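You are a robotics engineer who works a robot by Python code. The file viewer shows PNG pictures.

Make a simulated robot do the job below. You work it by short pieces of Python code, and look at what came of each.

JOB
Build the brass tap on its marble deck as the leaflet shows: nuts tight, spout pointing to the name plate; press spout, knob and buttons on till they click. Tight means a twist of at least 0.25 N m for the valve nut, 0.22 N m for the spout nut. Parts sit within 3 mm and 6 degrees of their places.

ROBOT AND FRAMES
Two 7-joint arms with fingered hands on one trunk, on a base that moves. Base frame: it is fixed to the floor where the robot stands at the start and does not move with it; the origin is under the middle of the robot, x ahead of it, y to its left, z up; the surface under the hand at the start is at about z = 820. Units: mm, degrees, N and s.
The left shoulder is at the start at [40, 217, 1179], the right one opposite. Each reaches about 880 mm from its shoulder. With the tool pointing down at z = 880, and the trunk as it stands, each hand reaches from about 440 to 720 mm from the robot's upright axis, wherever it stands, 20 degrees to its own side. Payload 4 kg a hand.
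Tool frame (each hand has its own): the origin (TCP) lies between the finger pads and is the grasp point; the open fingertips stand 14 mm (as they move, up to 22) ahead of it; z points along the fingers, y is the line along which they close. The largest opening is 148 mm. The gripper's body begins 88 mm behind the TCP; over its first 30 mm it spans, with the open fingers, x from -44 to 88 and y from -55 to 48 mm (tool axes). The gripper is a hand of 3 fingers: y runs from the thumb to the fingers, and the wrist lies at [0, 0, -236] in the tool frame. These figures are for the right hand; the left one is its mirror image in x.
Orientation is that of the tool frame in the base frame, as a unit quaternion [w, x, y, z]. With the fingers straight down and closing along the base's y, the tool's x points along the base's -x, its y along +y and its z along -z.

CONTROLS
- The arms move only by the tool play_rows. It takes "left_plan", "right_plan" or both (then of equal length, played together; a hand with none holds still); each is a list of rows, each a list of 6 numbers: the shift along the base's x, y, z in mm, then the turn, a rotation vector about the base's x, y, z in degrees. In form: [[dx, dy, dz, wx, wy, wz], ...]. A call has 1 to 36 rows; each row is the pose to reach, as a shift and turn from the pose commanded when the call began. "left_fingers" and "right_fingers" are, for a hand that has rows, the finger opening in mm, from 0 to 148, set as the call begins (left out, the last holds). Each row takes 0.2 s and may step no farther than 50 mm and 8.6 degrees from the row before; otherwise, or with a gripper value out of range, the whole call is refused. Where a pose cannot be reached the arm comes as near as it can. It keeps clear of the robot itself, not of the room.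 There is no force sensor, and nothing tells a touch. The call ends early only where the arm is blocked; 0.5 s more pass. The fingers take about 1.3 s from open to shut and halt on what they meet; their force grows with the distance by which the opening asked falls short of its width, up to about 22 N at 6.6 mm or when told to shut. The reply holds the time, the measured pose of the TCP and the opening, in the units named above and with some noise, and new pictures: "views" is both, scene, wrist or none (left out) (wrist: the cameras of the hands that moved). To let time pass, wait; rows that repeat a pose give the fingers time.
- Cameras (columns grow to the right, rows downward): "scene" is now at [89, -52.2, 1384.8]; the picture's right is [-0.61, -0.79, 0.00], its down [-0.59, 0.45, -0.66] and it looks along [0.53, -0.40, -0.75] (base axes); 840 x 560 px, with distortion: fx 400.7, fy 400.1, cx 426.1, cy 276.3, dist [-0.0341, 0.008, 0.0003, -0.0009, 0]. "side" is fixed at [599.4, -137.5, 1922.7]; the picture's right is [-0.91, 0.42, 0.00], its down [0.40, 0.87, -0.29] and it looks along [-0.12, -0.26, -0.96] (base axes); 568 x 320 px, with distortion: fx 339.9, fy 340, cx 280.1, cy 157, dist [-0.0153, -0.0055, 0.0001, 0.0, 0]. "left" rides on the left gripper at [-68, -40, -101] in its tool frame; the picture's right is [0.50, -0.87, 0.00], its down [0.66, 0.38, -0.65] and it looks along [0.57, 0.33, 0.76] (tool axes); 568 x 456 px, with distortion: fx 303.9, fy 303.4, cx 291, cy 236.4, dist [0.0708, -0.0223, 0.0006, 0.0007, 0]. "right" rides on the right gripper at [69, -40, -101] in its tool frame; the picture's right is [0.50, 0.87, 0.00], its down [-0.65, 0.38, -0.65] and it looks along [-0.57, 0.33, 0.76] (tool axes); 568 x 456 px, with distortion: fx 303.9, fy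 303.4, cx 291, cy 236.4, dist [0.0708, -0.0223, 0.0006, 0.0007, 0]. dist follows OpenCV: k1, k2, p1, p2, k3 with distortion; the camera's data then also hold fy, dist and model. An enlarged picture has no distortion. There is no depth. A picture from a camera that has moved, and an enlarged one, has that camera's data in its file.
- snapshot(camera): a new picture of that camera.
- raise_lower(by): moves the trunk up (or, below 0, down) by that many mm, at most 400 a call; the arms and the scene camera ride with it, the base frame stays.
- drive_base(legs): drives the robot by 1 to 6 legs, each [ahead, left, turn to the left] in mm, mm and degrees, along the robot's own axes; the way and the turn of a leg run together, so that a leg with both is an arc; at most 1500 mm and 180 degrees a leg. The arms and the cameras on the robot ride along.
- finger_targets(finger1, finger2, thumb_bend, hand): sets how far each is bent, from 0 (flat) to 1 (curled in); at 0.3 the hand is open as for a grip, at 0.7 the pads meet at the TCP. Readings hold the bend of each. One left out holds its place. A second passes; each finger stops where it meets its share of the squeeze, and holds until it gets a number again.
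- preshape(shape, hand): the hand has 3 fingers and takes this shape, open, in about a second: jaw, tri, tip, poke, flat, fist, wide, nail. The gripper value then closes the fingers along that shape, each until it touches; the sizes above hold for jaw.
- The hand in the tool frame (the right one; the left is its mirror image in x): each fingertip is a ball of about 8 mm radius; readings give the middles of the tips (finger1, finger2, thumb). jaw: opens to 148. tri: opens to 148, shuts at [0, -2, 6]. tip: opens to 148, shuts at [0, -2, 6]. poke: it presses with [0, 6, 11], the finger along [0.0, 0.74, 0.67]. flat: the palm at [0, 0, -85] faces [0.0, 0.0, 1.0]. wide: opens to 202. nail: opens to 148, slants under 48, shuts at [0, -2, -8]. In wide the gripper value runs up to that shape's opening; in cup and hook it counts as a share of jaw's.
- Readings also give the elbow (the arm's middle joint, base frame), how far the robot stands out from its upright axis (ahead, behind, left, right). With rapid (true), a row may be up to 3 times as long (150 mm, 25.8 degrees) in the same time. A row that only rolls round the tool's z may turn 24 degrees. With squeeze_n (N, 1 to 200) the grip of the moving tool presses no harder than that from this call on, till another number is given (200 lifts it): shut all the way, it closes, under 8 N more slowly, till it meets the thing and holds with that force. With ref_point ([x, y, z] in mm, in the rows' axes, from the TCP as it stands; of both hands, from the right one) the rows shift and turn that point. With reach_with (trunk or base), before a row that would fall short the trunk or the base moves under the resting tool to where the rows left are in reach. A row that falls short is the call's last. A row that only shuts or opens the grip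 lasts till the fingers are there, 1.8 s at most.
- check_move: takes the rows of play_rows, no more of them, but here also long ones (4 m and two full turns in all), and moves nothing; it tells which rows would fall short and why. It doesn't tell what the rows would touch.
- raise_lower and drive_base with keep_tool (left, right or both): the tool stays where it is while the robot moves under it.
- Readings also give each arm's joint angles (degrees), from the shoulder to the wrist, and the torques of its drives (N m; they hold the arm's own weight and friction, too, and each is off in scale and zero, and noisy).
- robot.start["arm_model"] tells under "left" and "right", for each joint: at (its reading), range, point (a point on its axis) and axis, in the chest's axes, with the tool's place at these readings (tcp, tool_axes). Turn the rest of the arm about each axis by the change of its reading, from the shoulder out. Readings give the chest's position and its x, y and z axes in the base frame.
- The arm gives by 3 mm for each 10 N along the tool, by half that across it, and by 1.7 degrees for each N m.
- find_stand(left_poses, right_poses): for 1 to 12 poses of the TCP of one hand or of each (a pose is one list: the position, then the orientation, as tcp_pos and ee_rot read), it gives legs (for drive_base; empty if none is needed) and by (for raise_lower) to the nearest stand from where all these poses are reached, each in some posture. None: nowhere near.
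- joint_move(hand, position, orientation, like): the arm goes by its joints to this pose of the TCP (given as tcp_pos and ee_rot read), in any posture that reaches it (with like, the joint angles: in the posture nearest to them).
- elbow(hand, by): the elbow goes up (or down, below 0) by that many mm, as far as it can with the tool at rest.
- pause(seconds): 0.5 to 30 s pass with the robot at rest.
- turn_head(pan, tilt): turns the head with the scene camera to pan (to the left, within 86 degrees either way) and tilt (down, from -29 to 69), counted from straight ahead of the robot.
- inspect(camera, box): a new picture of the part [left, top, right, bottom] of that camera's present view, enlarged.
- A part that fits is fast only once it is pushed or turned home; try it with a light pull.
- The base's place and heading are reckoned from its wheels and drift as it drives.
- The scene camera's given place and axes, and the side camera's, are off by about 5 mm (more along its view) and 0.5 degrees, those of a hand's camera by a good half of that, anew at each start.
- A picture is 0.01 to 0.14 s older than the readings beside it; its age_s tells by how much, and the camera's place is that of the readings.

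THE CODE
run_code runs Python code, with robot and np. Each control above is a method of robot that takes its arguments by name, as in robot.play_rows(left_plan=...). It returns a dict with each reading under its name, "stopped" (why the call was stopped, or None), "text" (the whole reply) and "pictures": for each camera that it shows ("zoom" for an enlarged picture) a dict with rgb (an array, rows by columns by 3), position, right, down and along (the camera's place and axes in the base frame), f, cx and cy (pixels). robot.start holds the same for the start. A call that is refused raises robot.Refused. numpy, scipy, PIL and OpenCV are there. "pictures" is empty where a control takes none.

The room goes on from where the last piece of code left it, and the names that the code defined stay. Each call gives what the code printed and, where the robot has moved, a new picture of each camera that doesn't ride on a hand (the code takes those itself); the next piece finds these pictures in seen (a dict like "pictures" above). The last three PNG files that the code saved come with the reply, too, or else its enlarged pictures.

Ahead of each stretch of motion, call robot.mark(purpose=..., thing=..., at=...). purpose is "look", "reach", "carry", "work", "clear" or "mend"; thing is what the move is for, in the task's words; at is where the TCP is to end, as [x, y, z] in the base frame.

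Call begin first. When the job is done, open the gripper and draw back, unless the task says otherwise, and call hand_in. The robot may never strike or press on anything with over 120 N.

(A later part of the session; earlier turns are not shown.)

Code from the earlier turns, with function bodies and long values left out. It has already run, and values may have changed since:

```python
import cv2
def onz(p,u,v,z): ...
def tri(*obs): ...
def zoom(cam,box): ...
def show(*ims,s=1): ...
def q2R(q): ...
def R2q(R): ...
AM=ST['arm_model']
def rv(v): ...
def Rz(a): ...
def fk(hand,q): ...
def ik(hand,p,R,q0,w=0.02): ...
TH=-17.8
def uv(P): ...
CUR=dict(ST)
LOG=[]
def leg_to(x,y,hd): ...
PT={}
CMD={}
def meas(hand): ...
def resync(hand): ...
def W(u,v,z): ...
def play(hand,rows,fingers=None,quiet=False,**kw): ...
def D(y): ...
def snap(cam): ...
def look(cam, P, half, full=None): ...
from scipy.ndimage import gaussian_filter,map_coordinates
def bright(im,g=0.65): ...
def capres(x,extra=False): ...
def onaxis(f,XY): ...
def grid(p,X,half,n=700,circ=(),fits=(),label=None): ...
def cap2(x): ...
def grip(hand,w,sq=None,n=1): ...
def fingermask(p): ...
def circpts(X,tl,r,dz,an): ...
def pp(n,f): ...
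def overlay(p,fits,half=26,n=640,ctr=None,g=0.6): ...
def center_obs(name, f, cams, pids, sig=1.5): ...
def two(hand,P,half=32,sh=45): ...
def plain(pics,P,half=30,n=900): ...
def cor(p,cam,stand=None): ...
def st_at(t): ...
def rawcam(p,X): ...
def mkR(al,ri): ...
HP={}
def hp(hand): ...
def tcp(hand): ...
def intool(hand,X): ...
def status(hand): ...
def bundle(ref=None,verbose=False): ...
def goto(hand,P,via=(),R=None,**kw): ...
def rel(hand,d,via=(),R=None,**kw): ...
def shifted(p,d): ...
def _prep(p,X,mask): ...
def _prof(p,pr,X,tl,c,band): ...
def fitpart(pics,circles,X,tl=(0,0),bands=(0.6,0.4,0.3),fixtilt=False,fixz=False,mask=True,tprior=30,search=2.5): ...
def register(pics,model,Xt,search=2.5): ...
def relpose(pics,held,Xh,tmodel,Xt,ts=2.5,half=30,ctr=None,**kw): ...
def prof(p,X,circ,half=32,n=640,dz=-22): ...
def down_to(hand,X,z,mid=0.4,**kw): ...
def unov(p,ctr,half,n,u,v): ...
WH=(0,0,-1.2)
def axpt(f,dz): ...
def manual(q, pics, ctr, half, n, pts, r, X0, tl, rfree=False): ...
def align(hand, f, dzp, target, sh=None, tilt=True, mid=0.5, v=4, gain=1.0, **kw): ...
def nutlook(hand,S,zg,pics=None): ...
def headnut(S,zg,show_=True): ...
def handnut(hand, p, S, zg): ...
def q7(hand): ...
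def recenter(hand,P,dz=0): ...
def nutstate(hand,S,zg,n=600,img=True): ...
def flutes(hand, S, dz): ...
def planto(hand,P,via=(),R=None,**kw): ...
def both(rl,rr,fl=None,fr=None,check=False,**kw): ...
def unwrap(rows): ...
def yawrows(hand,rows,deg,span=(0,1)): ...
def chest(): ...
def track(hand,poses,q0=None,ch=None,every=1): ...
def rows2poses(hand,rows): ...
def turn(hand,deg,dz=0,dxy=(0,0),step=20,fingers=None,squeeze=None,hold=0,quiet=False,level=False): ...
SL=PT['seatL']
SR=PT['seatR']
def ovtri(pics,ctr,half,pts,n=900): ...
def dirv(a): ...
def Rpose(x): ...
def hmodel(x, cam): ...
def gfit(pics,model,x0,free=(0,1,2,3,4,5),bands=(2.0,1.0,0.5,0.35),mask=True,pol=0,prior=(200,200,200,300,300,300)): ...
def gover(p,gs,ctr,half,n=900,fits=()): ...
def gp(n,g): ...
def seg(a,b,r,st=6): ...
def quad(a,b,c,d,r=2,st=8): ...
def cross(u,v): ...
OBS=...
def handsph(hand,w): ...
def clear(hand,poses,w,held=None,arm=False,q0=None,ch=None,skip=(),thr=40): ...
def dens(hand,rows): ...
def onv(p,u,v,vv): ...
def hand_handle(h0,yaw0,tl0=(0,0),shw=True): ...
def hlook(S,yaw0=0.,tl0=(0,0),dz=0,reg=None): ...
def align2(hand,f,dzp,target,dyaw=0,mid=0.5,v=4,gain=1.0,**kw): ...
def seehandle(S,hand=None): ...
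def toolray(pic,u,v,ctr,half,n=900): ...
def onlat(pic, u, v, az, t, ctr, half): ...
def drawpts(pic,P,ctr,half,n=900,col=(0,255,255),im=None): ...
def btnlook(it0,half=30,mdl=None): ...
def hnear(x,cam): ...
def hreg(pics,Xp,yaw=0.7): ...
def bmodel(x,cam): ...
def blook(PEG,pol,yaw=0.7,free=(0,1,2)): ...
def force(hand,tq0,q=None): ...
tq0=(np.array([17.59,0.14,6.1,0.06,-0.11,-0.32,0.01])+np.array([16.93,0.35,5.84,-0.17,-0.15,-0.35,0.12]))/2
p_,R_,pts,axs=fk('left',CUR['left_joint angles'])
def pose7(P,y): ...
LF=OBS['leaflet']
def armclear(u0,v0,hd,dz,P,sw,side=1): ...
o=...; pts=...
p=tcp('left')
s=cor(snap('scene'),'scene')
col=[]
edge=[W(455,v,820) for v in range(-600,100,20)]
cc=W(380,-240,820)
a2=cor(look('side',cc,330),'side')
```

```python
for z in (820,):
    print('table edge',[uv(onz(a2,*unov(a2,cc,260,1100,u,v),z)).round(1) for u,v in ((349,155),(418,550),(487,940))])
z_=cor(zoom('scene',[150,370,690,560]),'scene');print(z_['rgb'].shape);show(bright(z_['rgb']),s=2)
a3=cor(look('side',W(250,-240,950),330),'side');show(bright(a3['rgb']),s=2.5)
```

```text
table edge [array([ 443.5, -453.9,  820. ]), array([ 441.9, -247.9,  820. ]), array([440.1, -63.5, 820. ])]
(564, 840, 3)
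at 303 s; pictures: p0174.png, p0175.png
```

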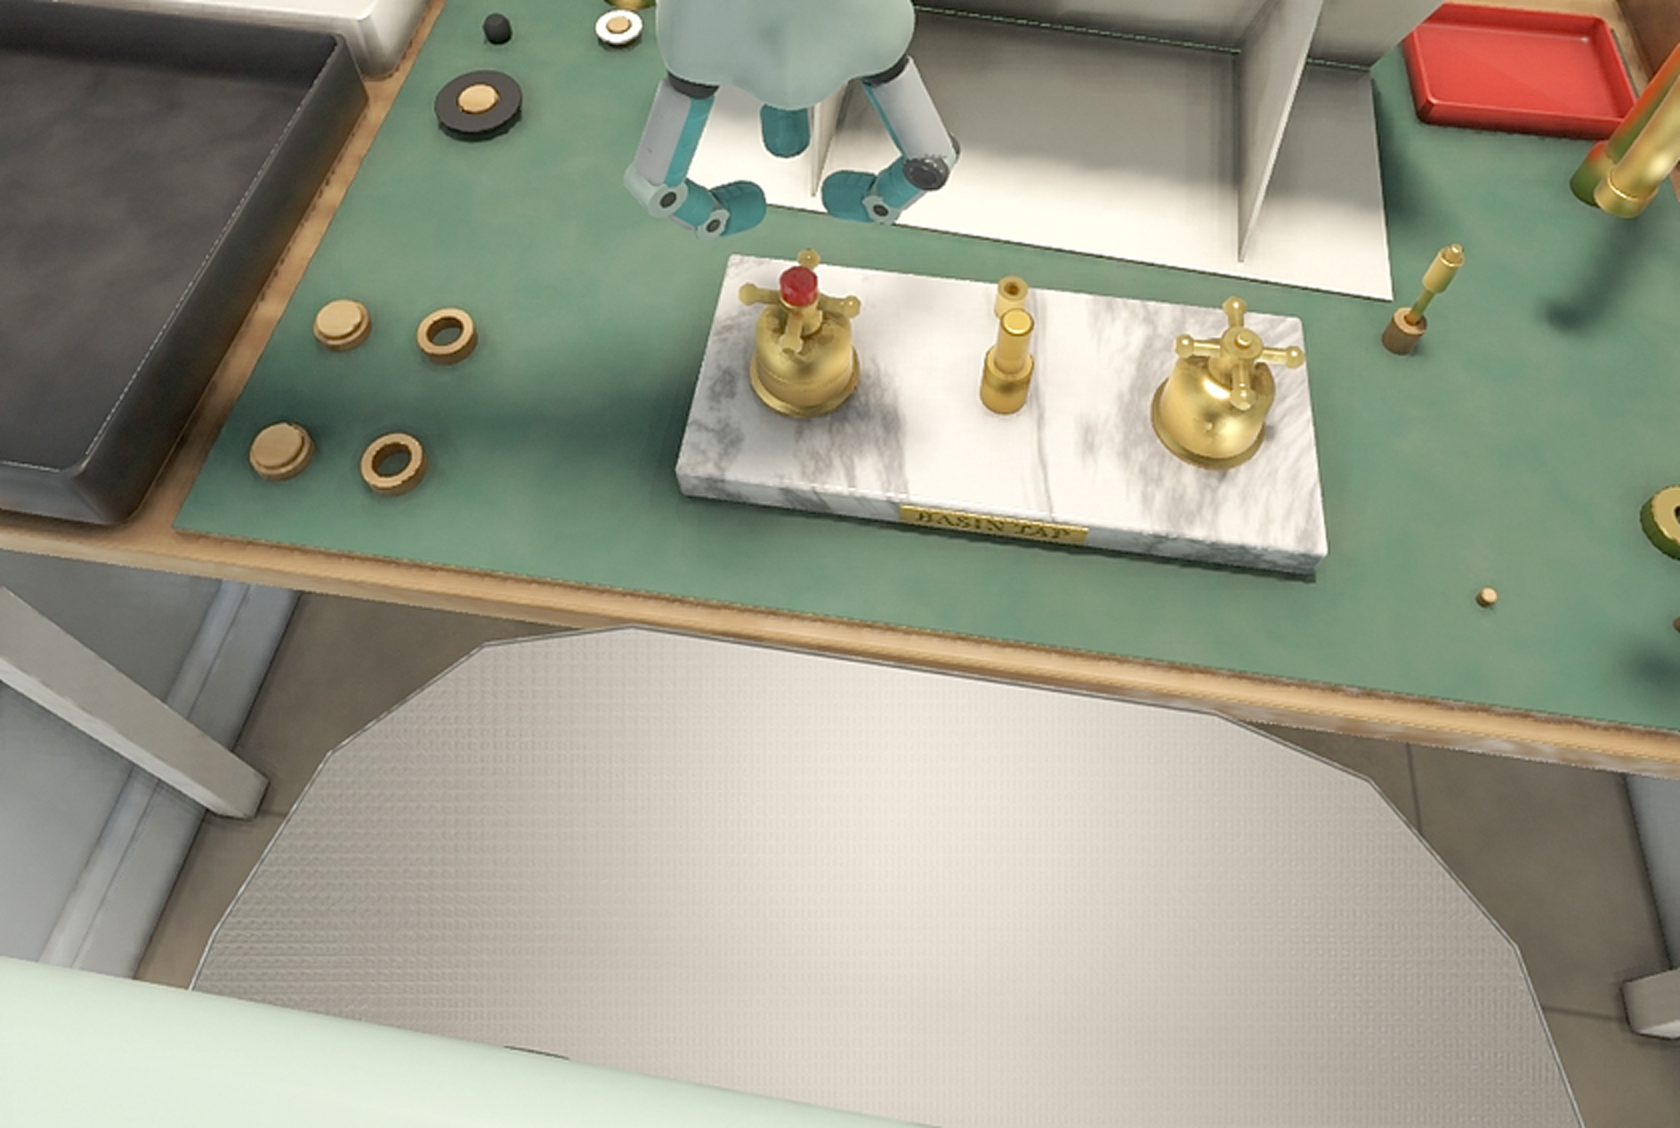

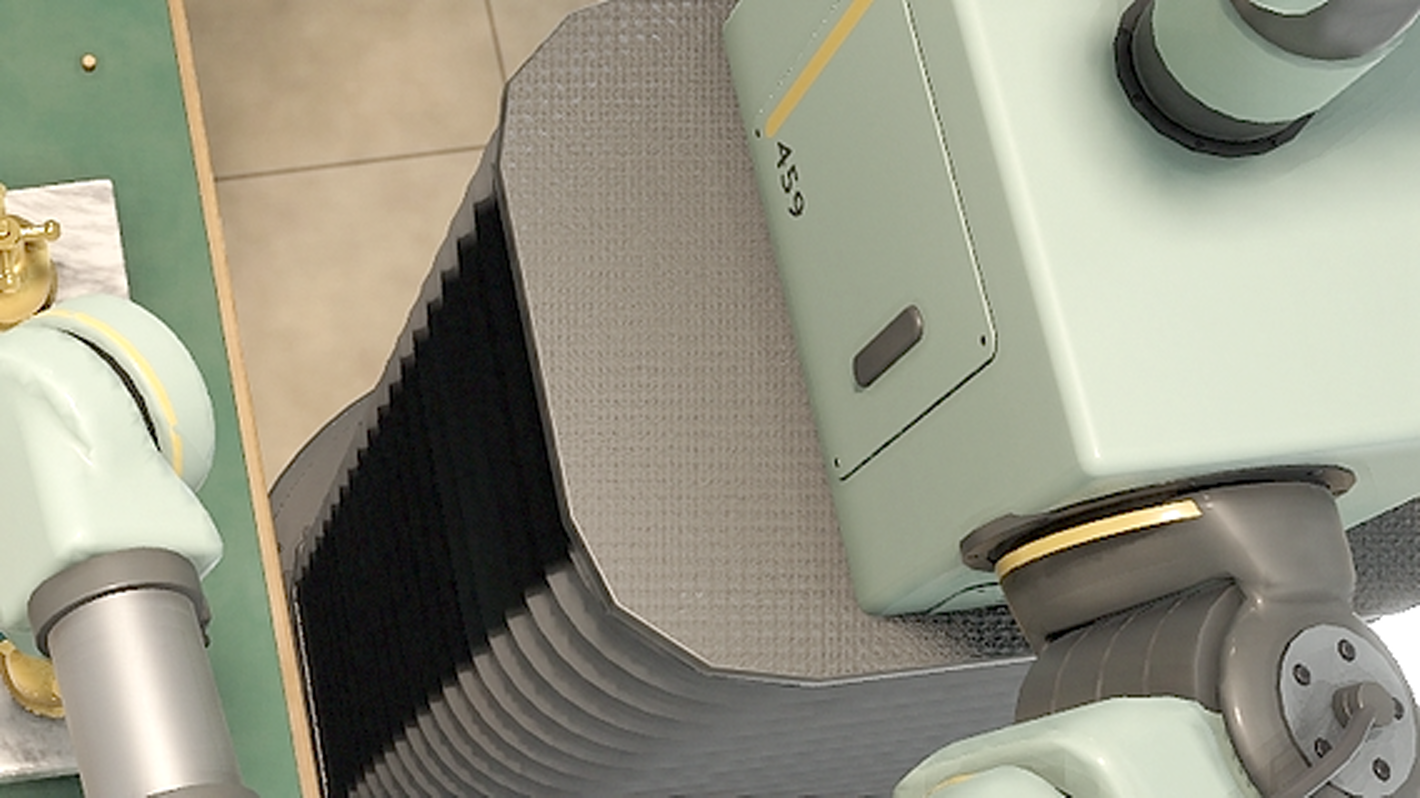

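```python
rb=CUR['robot x, y, heading'];COL=[]
for ps,pd in (((636,627),(568,516)),((483,645),(615,604)),((328,753),(711,669)),((215,935),(818,683)),((1218,714),(499,165)),((1371,779),(507,83)),((1518,946),(571,13))):
    X,e=tri((z_,ps[0]/2,ps[1]/2),(a3,pd[0]/2.5,pd[1]/2.5));x=Rz(-rb[2])@(X-[rb[0],rb[1],0]);COL.append(x);print(x.round(),np.round(e,1))
COL=np.array(COL)
for hd in (0,-10,-20,-30,-40,-45,-50): print(hd,(COL@Rz(hd).T)[:,0].max().round())
print([uv(onz(z_,u/2,v/2,820)).round(1) for u,v in ((300,566),(900,640),(1500,730))])
```

```text
[ 214.   76. 1051.] [0.2 0.2]
[ 202.  116. 1053.] [0.1 0.1]
[ 169.  147. 1052.] [0.2 0.2]
[ 126.  157. 1050.] [0. 0.]
[ 213.  -84. 1052.] [0.6 0.6]
[ 202. -122. 1052.] [0.7 0.7]
[ 168. -152. 1054.] [0.7 0.7]
0 214.0
-10 224.0
-20 229.0
-30 233.0
-40 229.0
-45 225.0
-50 221.0
[array([441.6,  54.9, 820. ]), array([ 446.6, -239.1,  820. ]), array([ 443.9, -511.4,  820. ])]
at 303 s; pictures: none, as the robot has not moved
```

```python
for st in [(190,-215,-45),(190,-215,-50),(190,-215,-55),(190,-190,-55)]:
    for dz in (80,120,150):
        print(st,dz,[armclear(*st,dz,(917,-221,828),sw) for sw in (10,20,50)])
# spout shape from head and side pictures
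cs=W(715,-600,950);a=cor(look('scene',cs,130),'scene');a2=cor(look('side',cs,130),'side')
show(np.hstack([overlay(a,[],ctr=cs,half=125,n=900),overlay(a2,[],ctr=cs,half=125,n=900)]))
```

```text
(190, -215, -45) 80 [(593, 3, [725, -45, 1166]), (593, 19, [731, -52, 1186]), (593, 51, [739, -93, 1238])]
(190, -215, -45) 120 [(607, 11, [719, -61, 1180]), (607, 24, [725, -68, 1197]), (607, 51, [735, -104, 1241])]
(190, -215, -45) 150 [(619, 15, [713, -78, 1191]), (619, 26, [718, -83, 1205]), (619, 48, [728, -114, 1240])]
(190, -215, -50) 80 [(580, 6, [732, -38, 1167]), (580, 24, [739, -46, 1190]), (580, 59, [750, -92, 1246])]
(190, -215, -50) 120 [(595, 15, [727, -53, 1182]), (595, 30, [734, -60, 1201]), (595, 60, [747, -101, 1251])]
(190, -215, -50) 150 [(607, 20, [722, -67, 1193]), (607, 32, [729, -74, 1209]), (607, 58, [742, -110, 1252])]
(190, -215, -55) 80 [(569, 9, [737, -35, 1168]), (569, 28, [744, -43, 1193]), (569, 65, [757, -92, 1253])]
(190, -215, -55) 120 [(584, 17, [732, -48, 1183]), (584, 34, [740, -56, 1204]), (584, 67, [756, -101, 1258])]
(190, -215, -55) 150 [(596, 22, [728, -61, 1194]), (596, 37, [736, -69, 1213]), (596, 66, [752, -109, 1260])]
(190, -190, -55) 80 [(573, 11, [741, -30, 1168]), (573, 29, [748, -39, 1191]), (573, 64, [759, -86, 1250])]
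(190, -190, -55) 120 [(588, 18, [736, -44, 1183]), (588, 34, [743, -52, 1203]), (588, 65, [756, -96, 1255])]
(190, -190, -55) 150 [(601, 23, [731, -57, 1193]), (601, 37, [738, -65, 1211]), (601, 64, [752, -104, 1256])]
at 303 s; pictures: p0176.png
```

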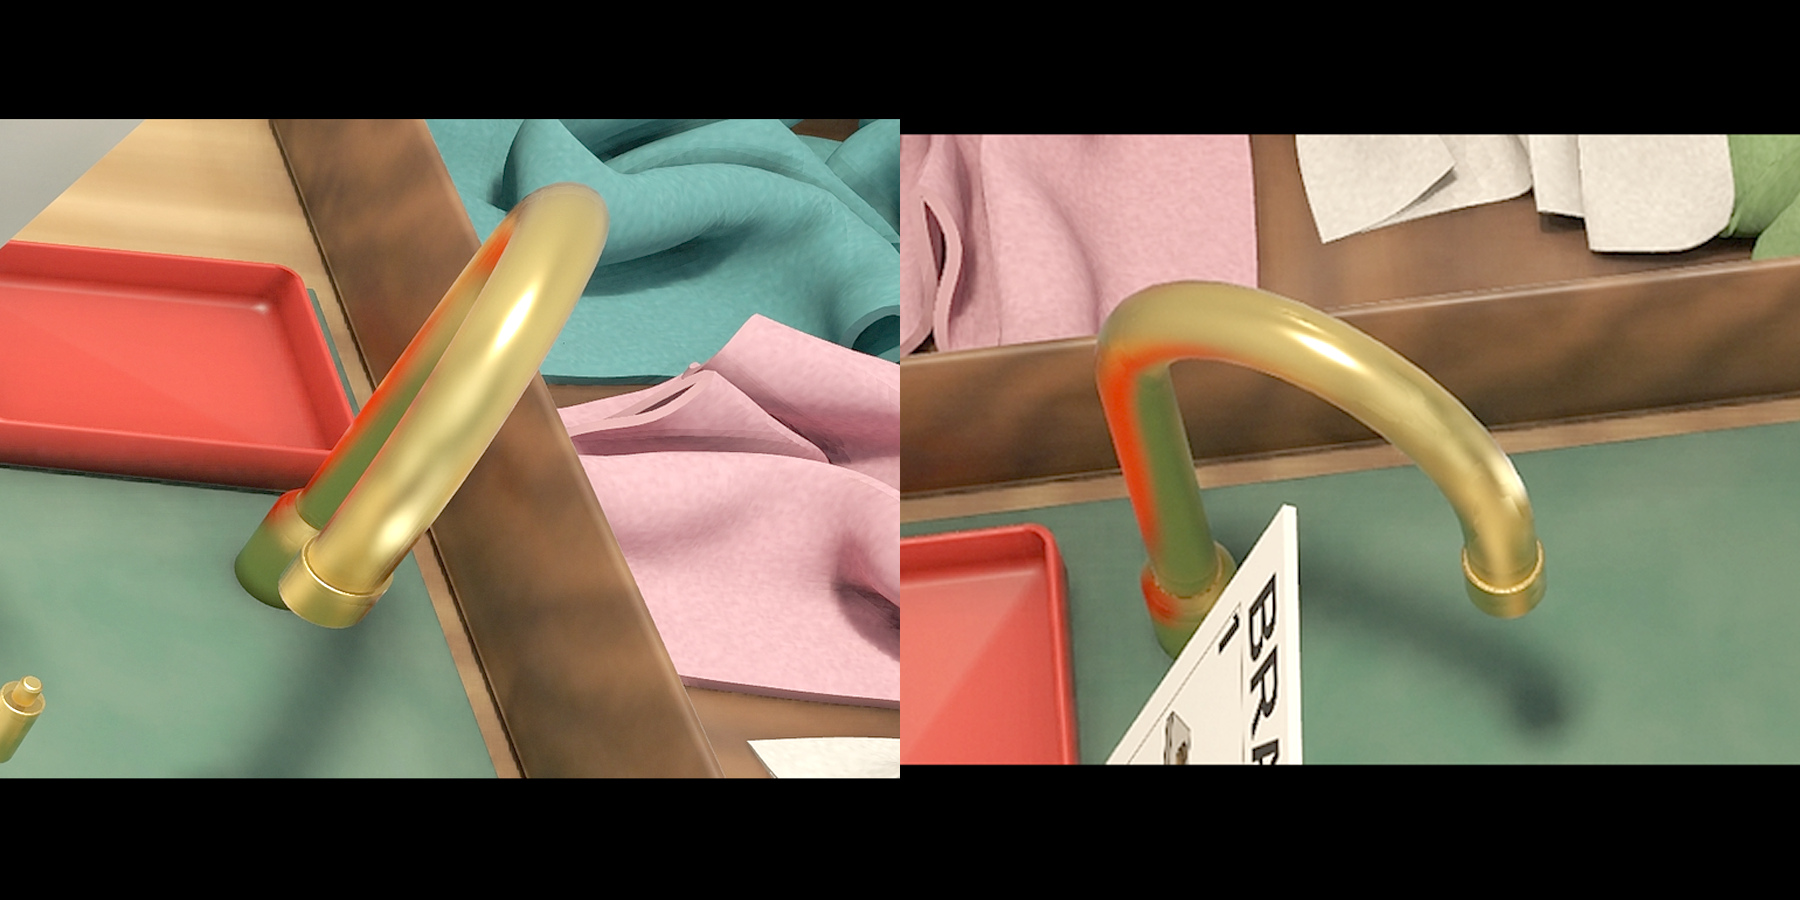

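```python
SPA,SPS=a,a2
FR=dict(R=np.eye(3),t=np.zeros(3))   # reported base frame -> my fixed frame (drift after driving)
def cP(P): return FR['R']@np.array(P,float)+FR['t']
def conv(r):
    o={}
    for k,v in r.items():
        if k.endswith('_tcp_pos') or k.endswith('_elbow') or k=='chest position': v=cP(v).tolist()
        elif k.endswith('_ee_rot'): v=list(R2q(FR['R']@q2R(v)))
        elif k=='chest axes': v=(np.array(v)@FR['R'].T).tolist()
        elif k=='robot x, y, heading': v=list(cP([v[0],v[1],0])[:2])+[v[2]+np.degrees(np.arctan2(FR['R'][1,0],FR['R'][0,0]))]
        o[k]=v
    return o
RAW={}
def upd(r):
    RAW.update({k:v for k,v in r.items() if k!='pictures'});c=conv({k:v for k,v in r.items() if k!='pictures'});CUR.update(c)
    if 'left_tcp_pos' in r: LOG.append({k:v for k,v in c.items() if k!='text'})
    if r.get('stopped'): print('STOPPED:',r['stopped'])
    return r
def cpic(p,cam):
    if cam=='side': return p
    q=dict(p);q['position']=cP(p['position'])
    for k in('right','down','along'): q[k]=FR['R']@np.array(p[k],float)
    return q
def snap(cam): return cpic(robot.snapshot(camera=cam)['pictures'][cam],cam)
def zoom(cam,box): return cpic(robot.inspect(camera=cam,box=[int(b) for b in box])['pictures']['zoom'],cam)
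def rrows(rows):
    rows=np.array(rows,float);return np.c_[rows[:,:3]@FR['R'],rows[:,3:]@FR['R']].round(3).tolist()
def play(hand,rows,fingers=None,quiet=False,**kw):
    rows=np.array(rows,float);a={hand+'_plan':rrows(rows)}
    if fingers is not None: a[hand+'_fingers']=float(fingers)
    r=upd(robot.play_rows(**a,**kw))
    p0,R0_=CMD[hand];CMD[hand]=(p0+rows[-1,:3],rv(np.radians(rows[-1,3:]))@R0_)
    if r['stopped']: print(r['text']);resync(hand)
    if not quiet: status(hand)
    return r
def chk(hand,rows):
    r=robot.check_move(**{hand+'_plan':rrows(rows)});print(len(rows),r['text'].split('\n'+hand+' fingertips')[0]);return r
def both(rl,rr,fl=None,fr=None,check=False,**kw):
    n=max(len(rl),len(rr));pad=lambda r:np.r_[r,np.repeat(r[-1:],n-len(r),0)]
    rl,rr=pad(np.array(rl,float)),pad(np.array(rr,float));a=dict(left_plan=rrows(rl),right_plan=rrows(rr))
    if check:
        r=robot.check_move(**a);print(n,r['text'].split('\nleft fingertips')[0]);return r
    if fl is not None: a['left_fingers']=float(fl)
    if fr is not None: a['right_fingers']=float(fr)
    r=upd(robot.play_rows(**a,**kw))
    for hand,rows in(('left',rl),('right',rr)):
        p0,R0_=CMD[hand];CMD[hand]=(p0+rows[-1,:3],rv(np.radians(rows[-1,3:]))@R0_)
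        if r['stopped']: resync(hand)
        status(hand)
    if r['stopped']: print(r['text'])
    return r
def stand(): 
    x,y,h=CUR['robot x, y, heading'];print('stand',uv([x,y,0])[:2].round(1),round(h-TH,1),'chest z',round(CUR['chest position'][2]),'L',uv(CUR['left_tcp_pos']).round(),'R',uv(CUR['right_tcp_pos']).round())
robot.mark(purpose='reach',thing='blue button',at=[float(PT['blue'][0]),float(PT['blue'][1]),829.])
r=upd(robot.raise_lower(by=140));stand()
Cxy=W(190,-215,0);lg=leg_to(Cxy[0],Cxy[1],TH-50);print(lg)
r=upd(robot.drive_base(legs=[lg]));stand();resync('left');resync('right');status('left');status('right')
```

```text
stand [ 141. -242.] -0.4 chest z 1316 L [ 565. -176. 1139.] R [ 500. -600. 1141.]
[33.88057340947235, 46.705787439606894, -49.599999999999994]
stand [ 192.2 -218.9] -50.8 chest z 1318 L [ 516. -499. 1140.] R [ 146. -722. 1142.]
t=308.0 left p=[ 341.68 -631.54 1140.02] lag=[0. 0. 0.] yaw'=-64.9 tilt=[-0.08 -0.03] w=28.0 q=[ 111.   25. -106.  113. -102.   92.  -47.] elbow_uv=[ 685. -280. 1434.]
   tips=[[-19.0, 11.0, -8.2], [18.6, 10.9, -8.6], [-0.6, -22.1, -7.6]] tq=[16.7, -0.67, 6.37, -1.27, -0.04, -0.34, 0.1]
t=308.0 right p=[ -80.78 -728.55 1141.12] lag=[0. 0. 0.] yaw'=16.0 tilt=[ 0.02 -0.11] w=52.5 q=[ 101.   73.  -90.  127. -121.  118.   37.] elbow_uv=[-132. -703. 1346.]
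   tips=[[29.9, 17.7, 5.9], [-31.7, 16.0, 6.5], [0.0, -34.9, 6.3]] tq=[14.59, -2.85, 4.85, -1.36, -0.05, 0.02, -0.12]
at 308 s; pictures: scene, side
```

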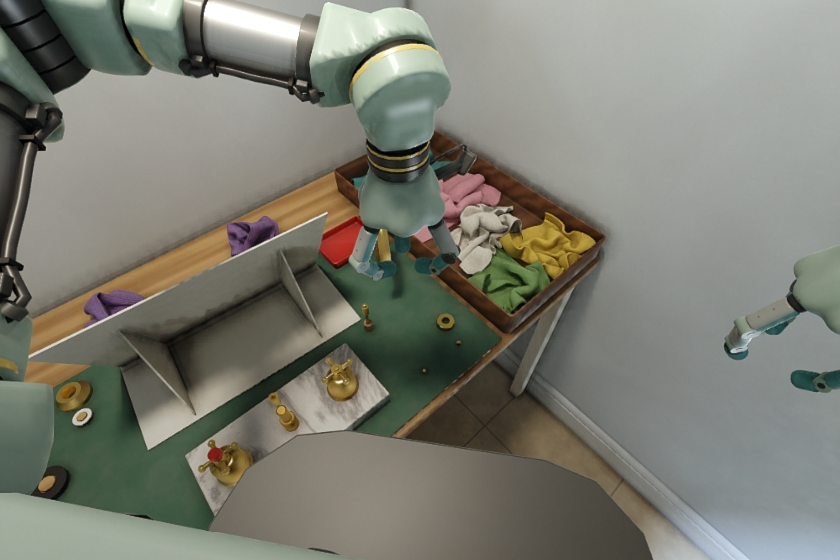

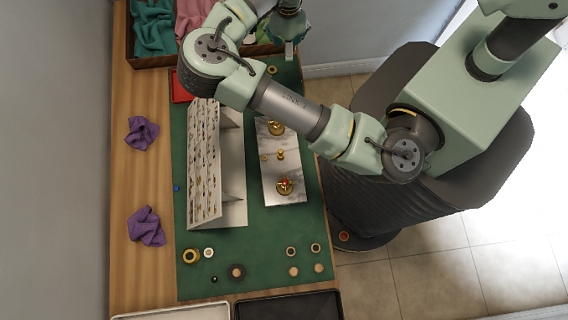

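```python
PEGR=np.array([SR[0]+0.1,SR[1],926.5]);PEGL=np.array([485.6,-338.4,926.5])
def drift(apply=True,extra=True):
    A=[];B=[];ims=[]
    for Pg,yw in ((PEGL,-0.7),(PEGR,0.85)):
        p=cor(look('scene',Pg-[0,0,11],55),'scene');best=None
        for dx in (-6,-3,0,3,6):
            for dy in (-6,-3,0,3,6):
                g=gfit([p],hmodel,np.r_[Pg+[dx,dy,0],0,0,yw],free=(0,1),bands=(2,1,0.5));n=sum(b[2] for b in g['bias'] if b[1]>=3);sc=n/(g['mad']+0.1)
                if best is None or sc>best[0]: best=(sc,g)
        g=best[1];print(g['X']-Pg,'%.2f'%g['mad']);A.append(g['X']);B.append(Pg);ims.append(gover(p,[g],Pg-[0,0,11],42,n=480))
    if extra:
        for n,M in (('snut',[(8.25,0,'all',0)]),('white',[(15,0,'all',WH)])):
            X0=PT[n]+(np.mean(A,0)-np.mean(B,0));p=cor(look('scene',X0,40),'scene');f=fitpart([p],M,X0,fixtilt=True,fixz=True,search=5);print(n,f['X']-PT[n],'%.2f'%f['mad']);A.append(f['X']);B.append(PT[n]);ims.append(overlay(p,[f],ctr=X0,half=28,n=480))
    show(np.hstack(ims));A=np.array(A)[:,:2];B=np.array(B)[:,:2];a0,b0=A.mean(0),B.mean(0)
    th=np.arctan2(np.cross(A-a0,B-b0).sum(),((A-a0)*(B-b0)).sum());R=Rz(np.degrees(th));t=np.r_[b0,0]-R@np.r_[a0,0]
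    print('turn %.2f'%np.degrees(th),'res',(A@R[:2,:2].T+t[:2]-B).round(1).tolist())
    return R,t
def reframe(R,t):
    FR['t']=R@FR['t']+t;FR['R']=R@FR['R'];CUR.update(conv(RAW));HP.clear()
    for h in CMD: CMD[h]=(R@CMD[h][0]+t,R@CMD[h][1])
    stand()
Rd,td=drift()
```

```text
[-1.16 -4.05  0.  ] 0.12
[-4.69 -4.1   0.  ] 0.19
snut [-7.25 -2.81  0.  ] 0.05
white [-1.02 -8.48  0.  ] 0.01
turn 0.75 res [[0.6, 0.5], [-0.3, -0.4], [-0.0, -0.2], [-0.3, 0.0]]
at 308 s; pictures: p0177.png
```

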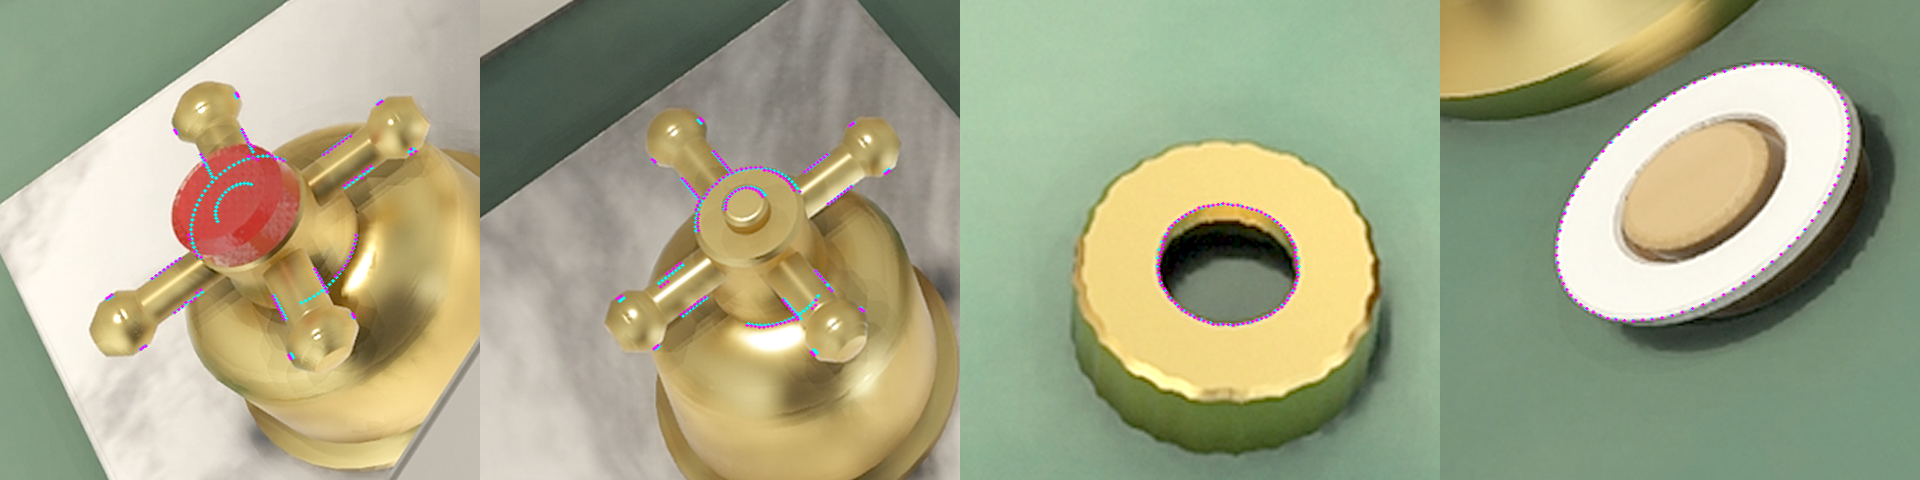

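```python
reframe(Rd,td)
def handsph(hand,w):
    sx=-1 if hand=='left' else 1;S=[seg((0,0,-135),(0,0,-236),52,15),[[sx*68,-40,-105,24]],[[sx*50,-29,-135,15]],[[sx*80,-47,-120,14]]]
    nail=CUR[hand+'_shape']=='nail' and w<48
    for a in (30,150,270):
        e=np.array([np.cos(np.radians(a)),np.sin(np.radians(a)),0]);z=np.array([0,0,1.]);h=w/2
        pts=[e*(h+9)-z*8,e*(h+30)-z*13,e*(h+47)-z*42,e*36-z*92] if nail else [e*(h+13)+z*9.5,e*(h+28)-z*11,e*(h+39)-z*41,e*36-z*92]
        S+=[seg(pts[i],pts[i+1],11,8) for i in range(3)]
    return np.concatenate(S)
OBS['spout']=np.r_[seg((757,-598,830),(757,-598,985),14),seg((757,-598,985),(705,-585,1030),16),seg((705,-585,1030),(650,-565,985),16),seg((650,-565,985),(650,-565,940),14)]
BLU=PT['blue']
rows=planto('left',[BLU[0],BLU[1],935],via=[W(880,-245,1150),W(917,-221,1060)],R=D(-30),v=42,blend=50,rspan=(0.05,0.7))
print(np.array([uv(P).round() for P,R in rows2poses('left',rows)]).astype(int).tolist())
b=clear('left',dens('left',rows),28,arm=True,thr=100);r=chk('left',rows)
q=track('left',rows2poses('left',rows),every=4)
```

```text
stand [ 193.1 -218.9] -50.0 chest z 1318 L [ 520. -495. 1140.] R [ 154. -722. 1142.]
[[534, -485, 1140], [560, -467, 1141], [594, -444, 1142], [628, -420, 1143], [661, -397, 1144], [695, -374, 1145], [728, -351, 1146], [762, -327, 1147], [795, -304, 1148], [829, -281, 1149], [862, -258, 1145], [889, -240, 1121], [904, -229, 1085], [913, -224, 1046], [916, -222, 1005], [916, -222, 970], [916, -222, 947], [916, -222, 935]]
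{'leaflet': (47.2, 11, [716, -382, 1153])}
18 every row is in reach
0 [ 534. -485. 1140.] [ 111.   27. -107.  114. -102.   92.  -49.] 0.0 elbow [ 696. -264. 1432.]
4 [ 661. -397. 1144.] [ 116.   48. -114.  115. -105.   95.  -60.] 0.0 elbow [ 735. -131. 1424.]
8 [ 795. -304. 1148.] [ 123.   63. -123.  101. -108.  102.  -78.] 0.0 elbow [ 732.  -32. 1404.]
12 [ 904. -229. 1085.] [ 115.   68. -126.   80. -107.   94.  -90.] 0.0 elbow [ 735.  -13. 1368.]
16 [ 916. -222.  947.] [  93.   65. -123.   71.  -98.   72.  -87.] 0.0 elbow [ 745.  -42. 1310.]
17 [ 916. -222.  935.] [  91.   64. -123.   70.  -97.   71.  -87.] 0.0 elbow [ 745.  -45. 1304.]
at 308 s; pictures: scene, side
```

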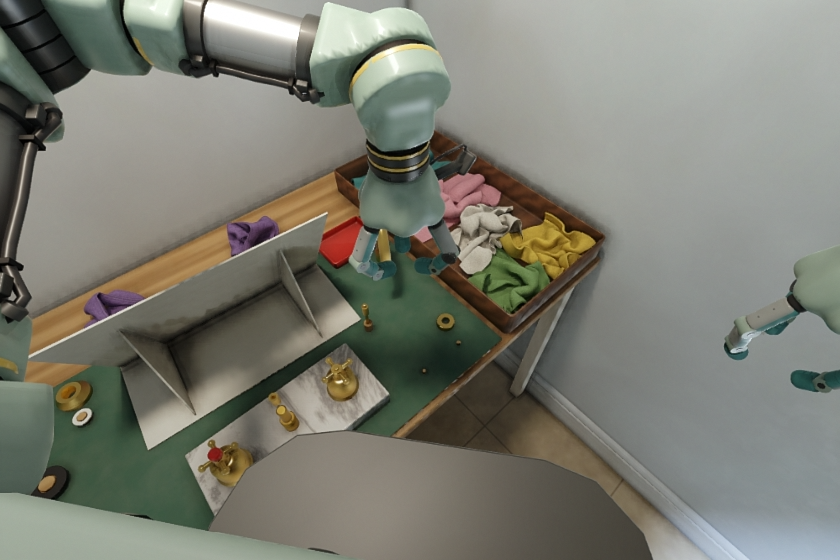

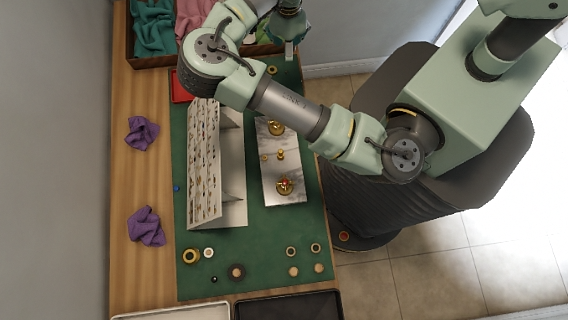

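```python
rows=planto('left',[BLU[0]+2,BLU[1],885],via=[W(880,-245,1150),W(919,-221,1060)],R=D(-30),v=42,blend=50,rspan=(0.05,0.65))
r=chk('left',rows);assert 'every row' in r['text']
play('left',rows)
clear('left',[meas('left')],28,arm=True,thr=100)
P,R=meas('left');clear('left',[(P-[0,0,z],R) for z in (20,40,57)],28,arm=True,thr=100)
c=BLU-[0,0,3];a=cor(look('left',c,70),'left');show(overlay(a,[],ctr=c,half=60,n=1000))
```

```text
19 every row is in reach
t=312.9 left p=[ 808.33 -488.1   886.16] lag=[0.33 0.49 0.81] yaw'=-30.2 tilt=[-0.08 -0.05] w=28.0 q=[  80.   62. -116.   64.  -96.   66.  -88.] elbow_uv=[ 741.  -58. 1270.]
   tips=[[-19.0, 11.0, -8.2], [18.6, 10.9, -8.6], [-0.6, -22.1, -7.6]] tq=[13.83, 1.54, 4.86, -1.32, 0.0, -0.31, 0.09]
{'leaflet': (33.4, 0, [896, -183, 899])}
{'leaflet': (5.2, 2, [896, -183, 842]), 'gusset': (66.4, 2, [853, -171, 1125])}
at 313 s; pictures: scene, side, p0178.png
```

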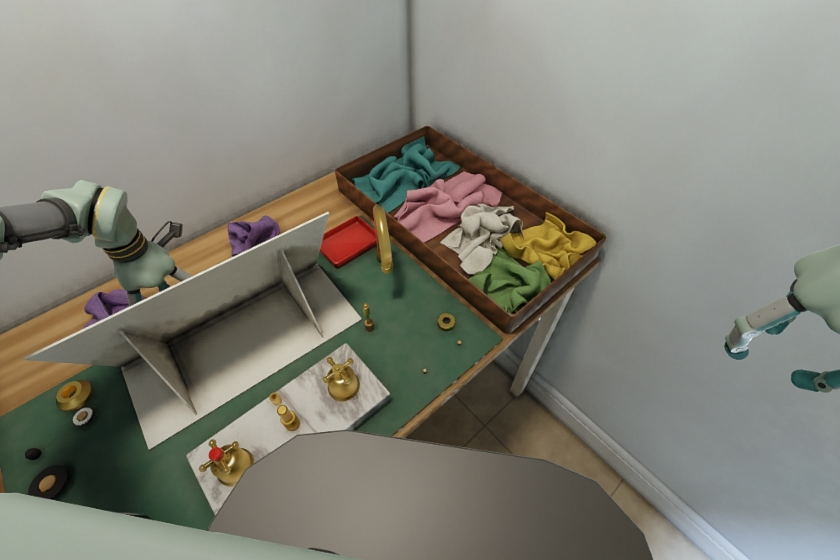

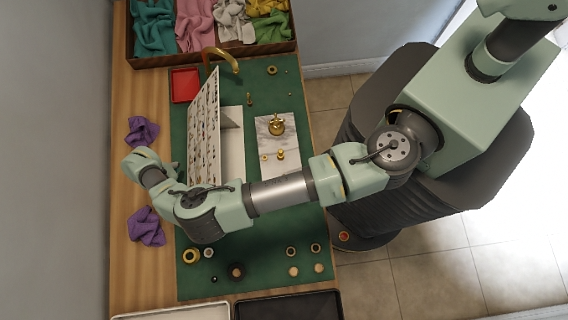

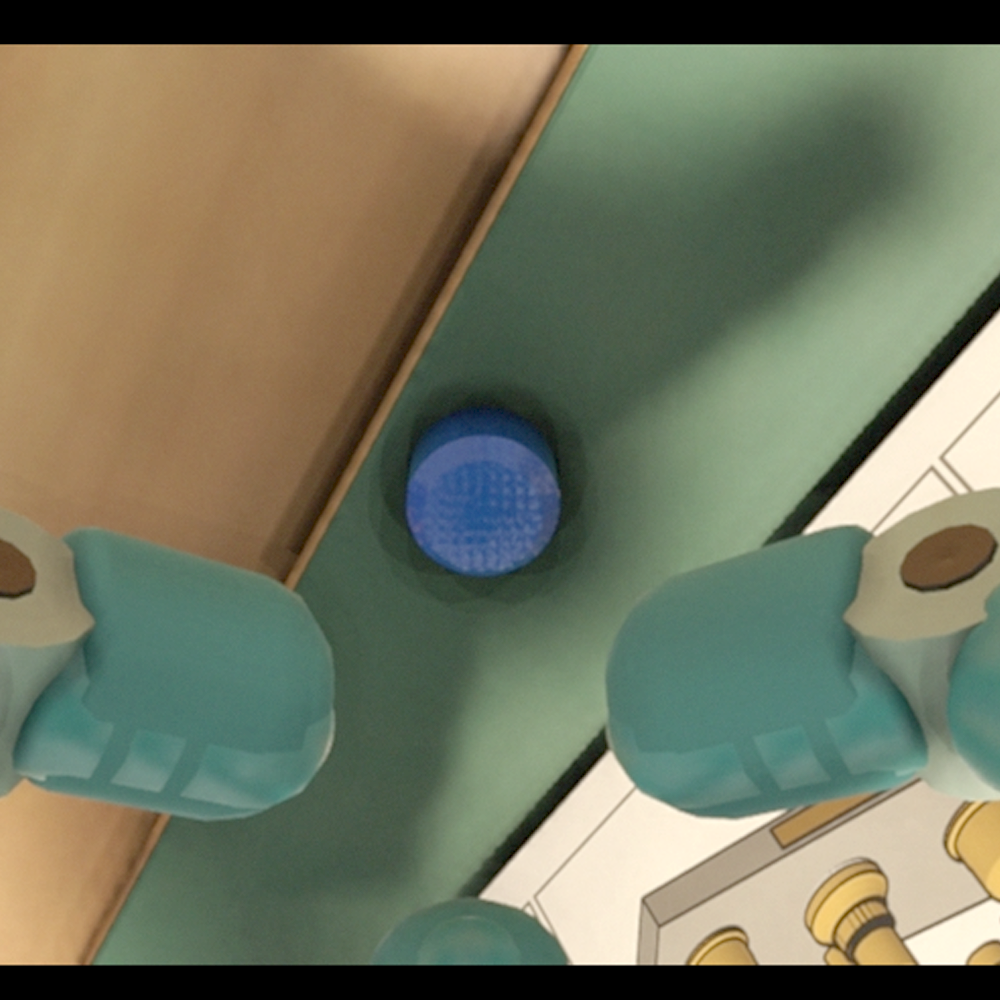

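```python
for u,v in ((999,306),(806,530),(636,792),(481,897)): print(uv(onz(a,*unov(a,c,60,1000,u,v),829.5)).round(1))
BGp=(0,0.6,-1.2)
BTB=[(9.15,-1.4,(180,85),BGp),(9.15,-8.8,(0,75),BGp),(9.15,-1.4,(0,80),0)]
a=cor(look('left',c,30),'left');f=fitpart([a],BTB,BLU,fixtilt=True,fixz=True,search=4);pp('blue',f);print(uv(tcp('left')))
f2=fitpart([a],BTB,f['X'],fixtilt=True);pp('blue z',f2)
show(overlay(a,[f],ctr=f['X']-[0,0,3],half=16,n=800))
clear('left',[(np.r_[f['X'][:2],828.5],D(y)) for y in (-33,)],28,arm=True,thr=100)
OL=OBS['leaflet'];S=np.array([o for o in OL if o[2]>1080]);o,Rc=chest();q=ik('left',Rc.T@(np.r_[f['X'][:2],828.5]-o),Rc.T@D(-33),np.array(CUR['left_joint angles']))[0];pts=(fk('left',q)[2]@Rc.T+o)@Rz(-TH).T;F=seg(pts[3],pts[5],55,8);print('forearm',(np.linalg.norm(F[:,None,:3]-S[None,:,:3],axis=2)-57).min())
```

```text
[ 880.1 -267.6  829.5]
[ 881.5 -235.4  829.5]
[ 876.5 -190.5  829.5]
[ 885.7 -161.5  829.5]
blue X [ 808.65 -494.8   835.  ] uv [ 921.2  -223.91] tilt [0. 0.] mad 0.125 [(0, 2, 26, -0.0)]
[ 918.84 -217.64  886.16]
blue z X [ 809.77 -498.98  845.8 ] uv [ 923.54 -227.55] tilt [0. 0.] mad 0.067 [(0, 2, 26, -0.01)]
{'leaflet': (9.4, 0, [901, -185, 841]), 'gusset': (66.8, 0, [854, -174, 1124])}
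forearm 46.959659708720594
at 313 s; pictures: p0179.png
```

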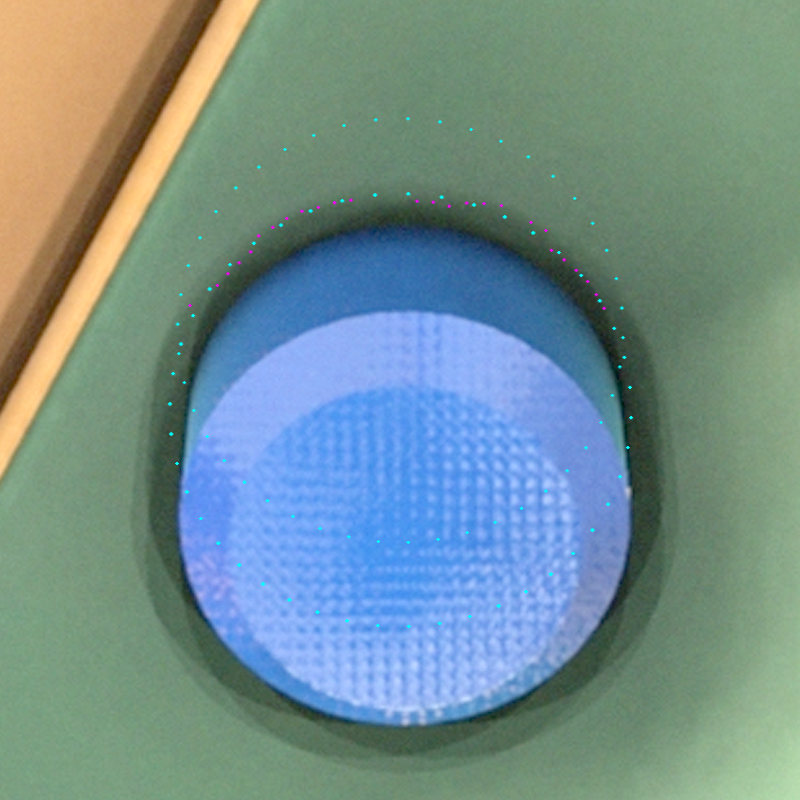

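```python
_fm0=fingermask
def fingermask(p):
    m=_fm0(p);x=gaussian_filter(p['rgb'].astype(np.float32),(1,1,0));bl=(x[...,2]>1.3*x[...,1]+2).astype(np.uint8)
    return (m>0)&(cv2.dilate(bl,np.ones((15,15),np.uint8))==0) if False else ((m>0)&(cv2.dilate(bl,np.ones((15,15),np.uint8))==0)).astype(np.uint8)
f=fitpart([a],BTB,BLU,fixtilt=True,fixz=True,search=4);pp('blue',f);print(uv(tcp('left')))
f2=fitpart([a],BTB,f['X'],fixtilt=True);pp('blue z',f2)
show(overlay(a,[f],ctr=f['X']-[0,0,3],half=16,n=800))
clear('left',[(np.r_[f['X'][:2],828.5],D(y)) for y in (-33,)],28,arm=True,thr=100)
```

```text
blue X [ 807.54 -490.33  835.  ] uv [ 918.77 -219.99] tilt [0. 0.] mad 0.067 [(0, 0, 43, -0.01), (0, 1, 34, 0.12), (0, 2, 38, -0.09)]
[ 918.84 -217.64  886.16]
blue z X [ 807.55 -490.44  835.19] uv [ 918.82 -220.09] tilt [0. 0.] mad 0.076 [(0, 0, 43, -0.01), (0, 1, 34, 0.1), (0, 2, 38, -0.11)]
{'leaflet': (7.4, 0, [899, -181, 841]), 'gusset': (66.1, 0, [852, -170, 1125])}
at 313 s; pictures: p0180.png
```

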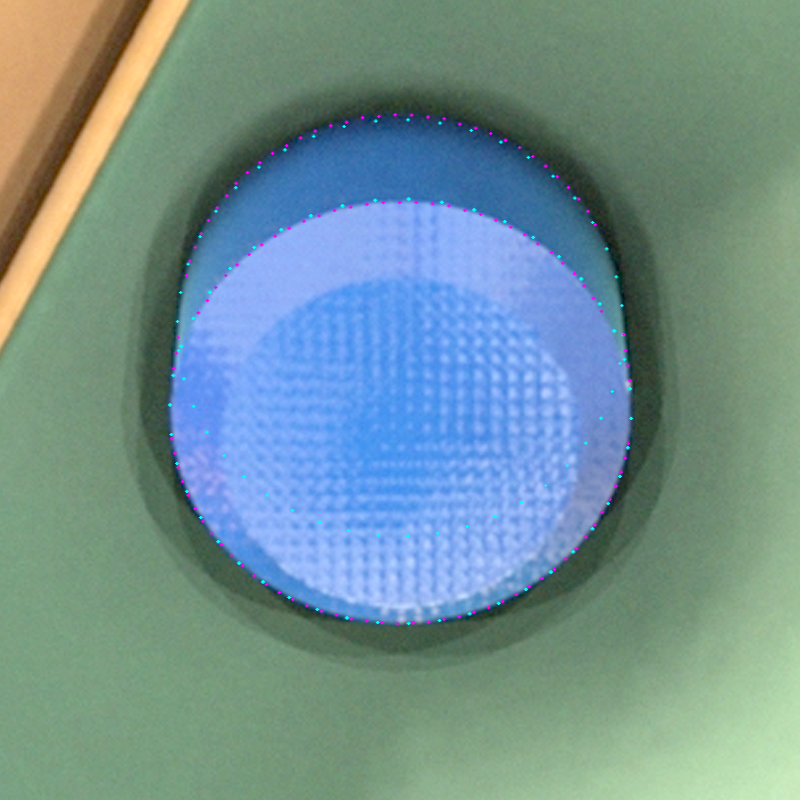

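```python
down_to('left',f['X'],834,v=12,mid=0.3,R=Rz(-2.8)@CMD['left'][1])
a=cor(look('left',c,40),'left');f=fitpart([a],BTB,f['X'],fixtilt=True);pp('blue',f);print(intool('left',f['X']))
f1=fitpart([a],BTB,np.r_[f['X'][:2],835],fixtilt=True,fixz=True);print(intool('left',f1['X']))
a=cor(look('left',c,75),'left');show(overlay(a,[f],ctr=c,half=70,n=1000))
```

```text
shift [ -0.79  -2.22 -52.16]
t=314.7 left p=[ 805.93 -491.48  834.55] lag=[-0.04 -0.7   0.57] yaw'=-32.7 tilt=[-0.11 -0.34] w=28.0 q=[  72.   57. -114.   56.  -91.   61.  -93.] elbow_uv=[ 736.  -80. 1235.]
   tips=[[-19.0, 11.0, -8.2], [18.6, 10.9, -8.6], [-0.6, -22.1, -7.6]] tq=[14.14, 4.73, 4.07, -0.81, -0.12, -0.31, 0.1]
blue X [ 806.44 -490.74  836.47] uv [ 917.85 -220.72] tilt [0. 0.] mad 0.060 [(0, 0, 43, -0.02), (0, 1, 33, 0.09), (0, 2, 38, -0.12)]
[ 0.24  0.85 -1.92]
[ 1.29  1.51 -0.46]
at 315 s; pictures: scene, side, p0181.png
```

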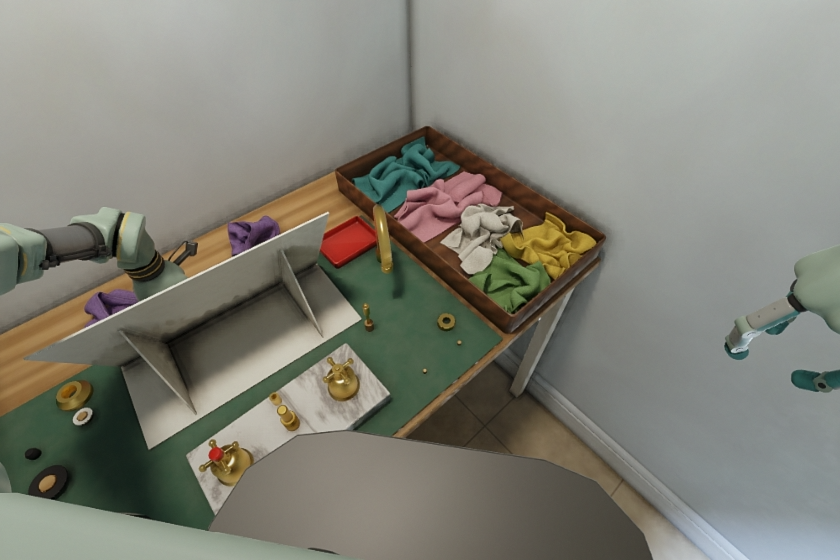

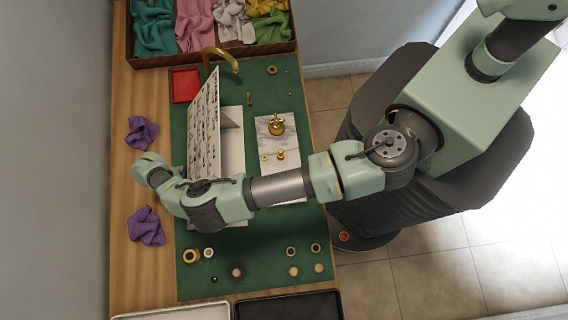

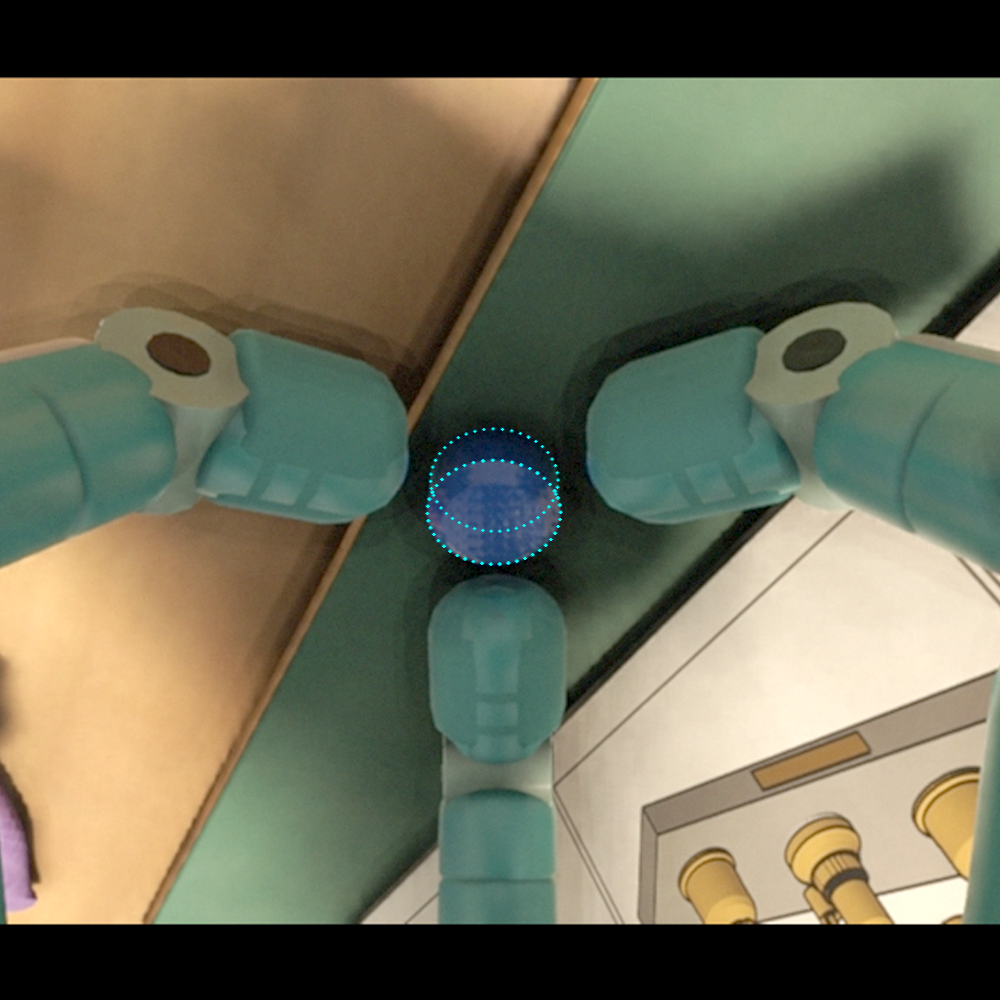

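```python
d=hp('left')[1]@np.array([0.7,1.6,0]);rel('left',[d[0],d[1],-5.3],via=[[d[0],d[1],-2.5]],v=2.2,blend=1)
a=cor(look('left',c,40),'left');f=fitpart([a],BTB,f['X'],fixtilt=True);pp('blue',f);it=intool('left',f['X']);print(it)
show(overlay(a,[f],ctr=c,half=38,n=900))
```

```text
t=315.9 left p=[ 808.09 -489.87  829.72] lag=[ 0.65 -0.14  1.97] yaw'=-32.7 tilt=[-0.13 -0.29] w=28.0 q=[  71.   56. -113.   54.  -90.   60.  -94.] elbow_uv=[ 735.  -83. 1230.]
   tips=[[-19.0, 11.0, -8.2], [18.6, 10.9, -8.6], [-0.6, -22.1, -7.6]] tq=[14.2, 4.11, 3.95, -1.21, -0.03, -0.26, 0.04]
blue X [ 807.21 -490.52  836.54] uv [ 918.52 -220.28] tilt [0. 0.] mad 0.064 [(0, 0, 43, -0.02), (0, 1, 32, 0.08), (0, 2, 38, -0.13)]
[ 0.04 -1.13 -6.81]
at 316 s; pictures: scene, side, p0182.png
```

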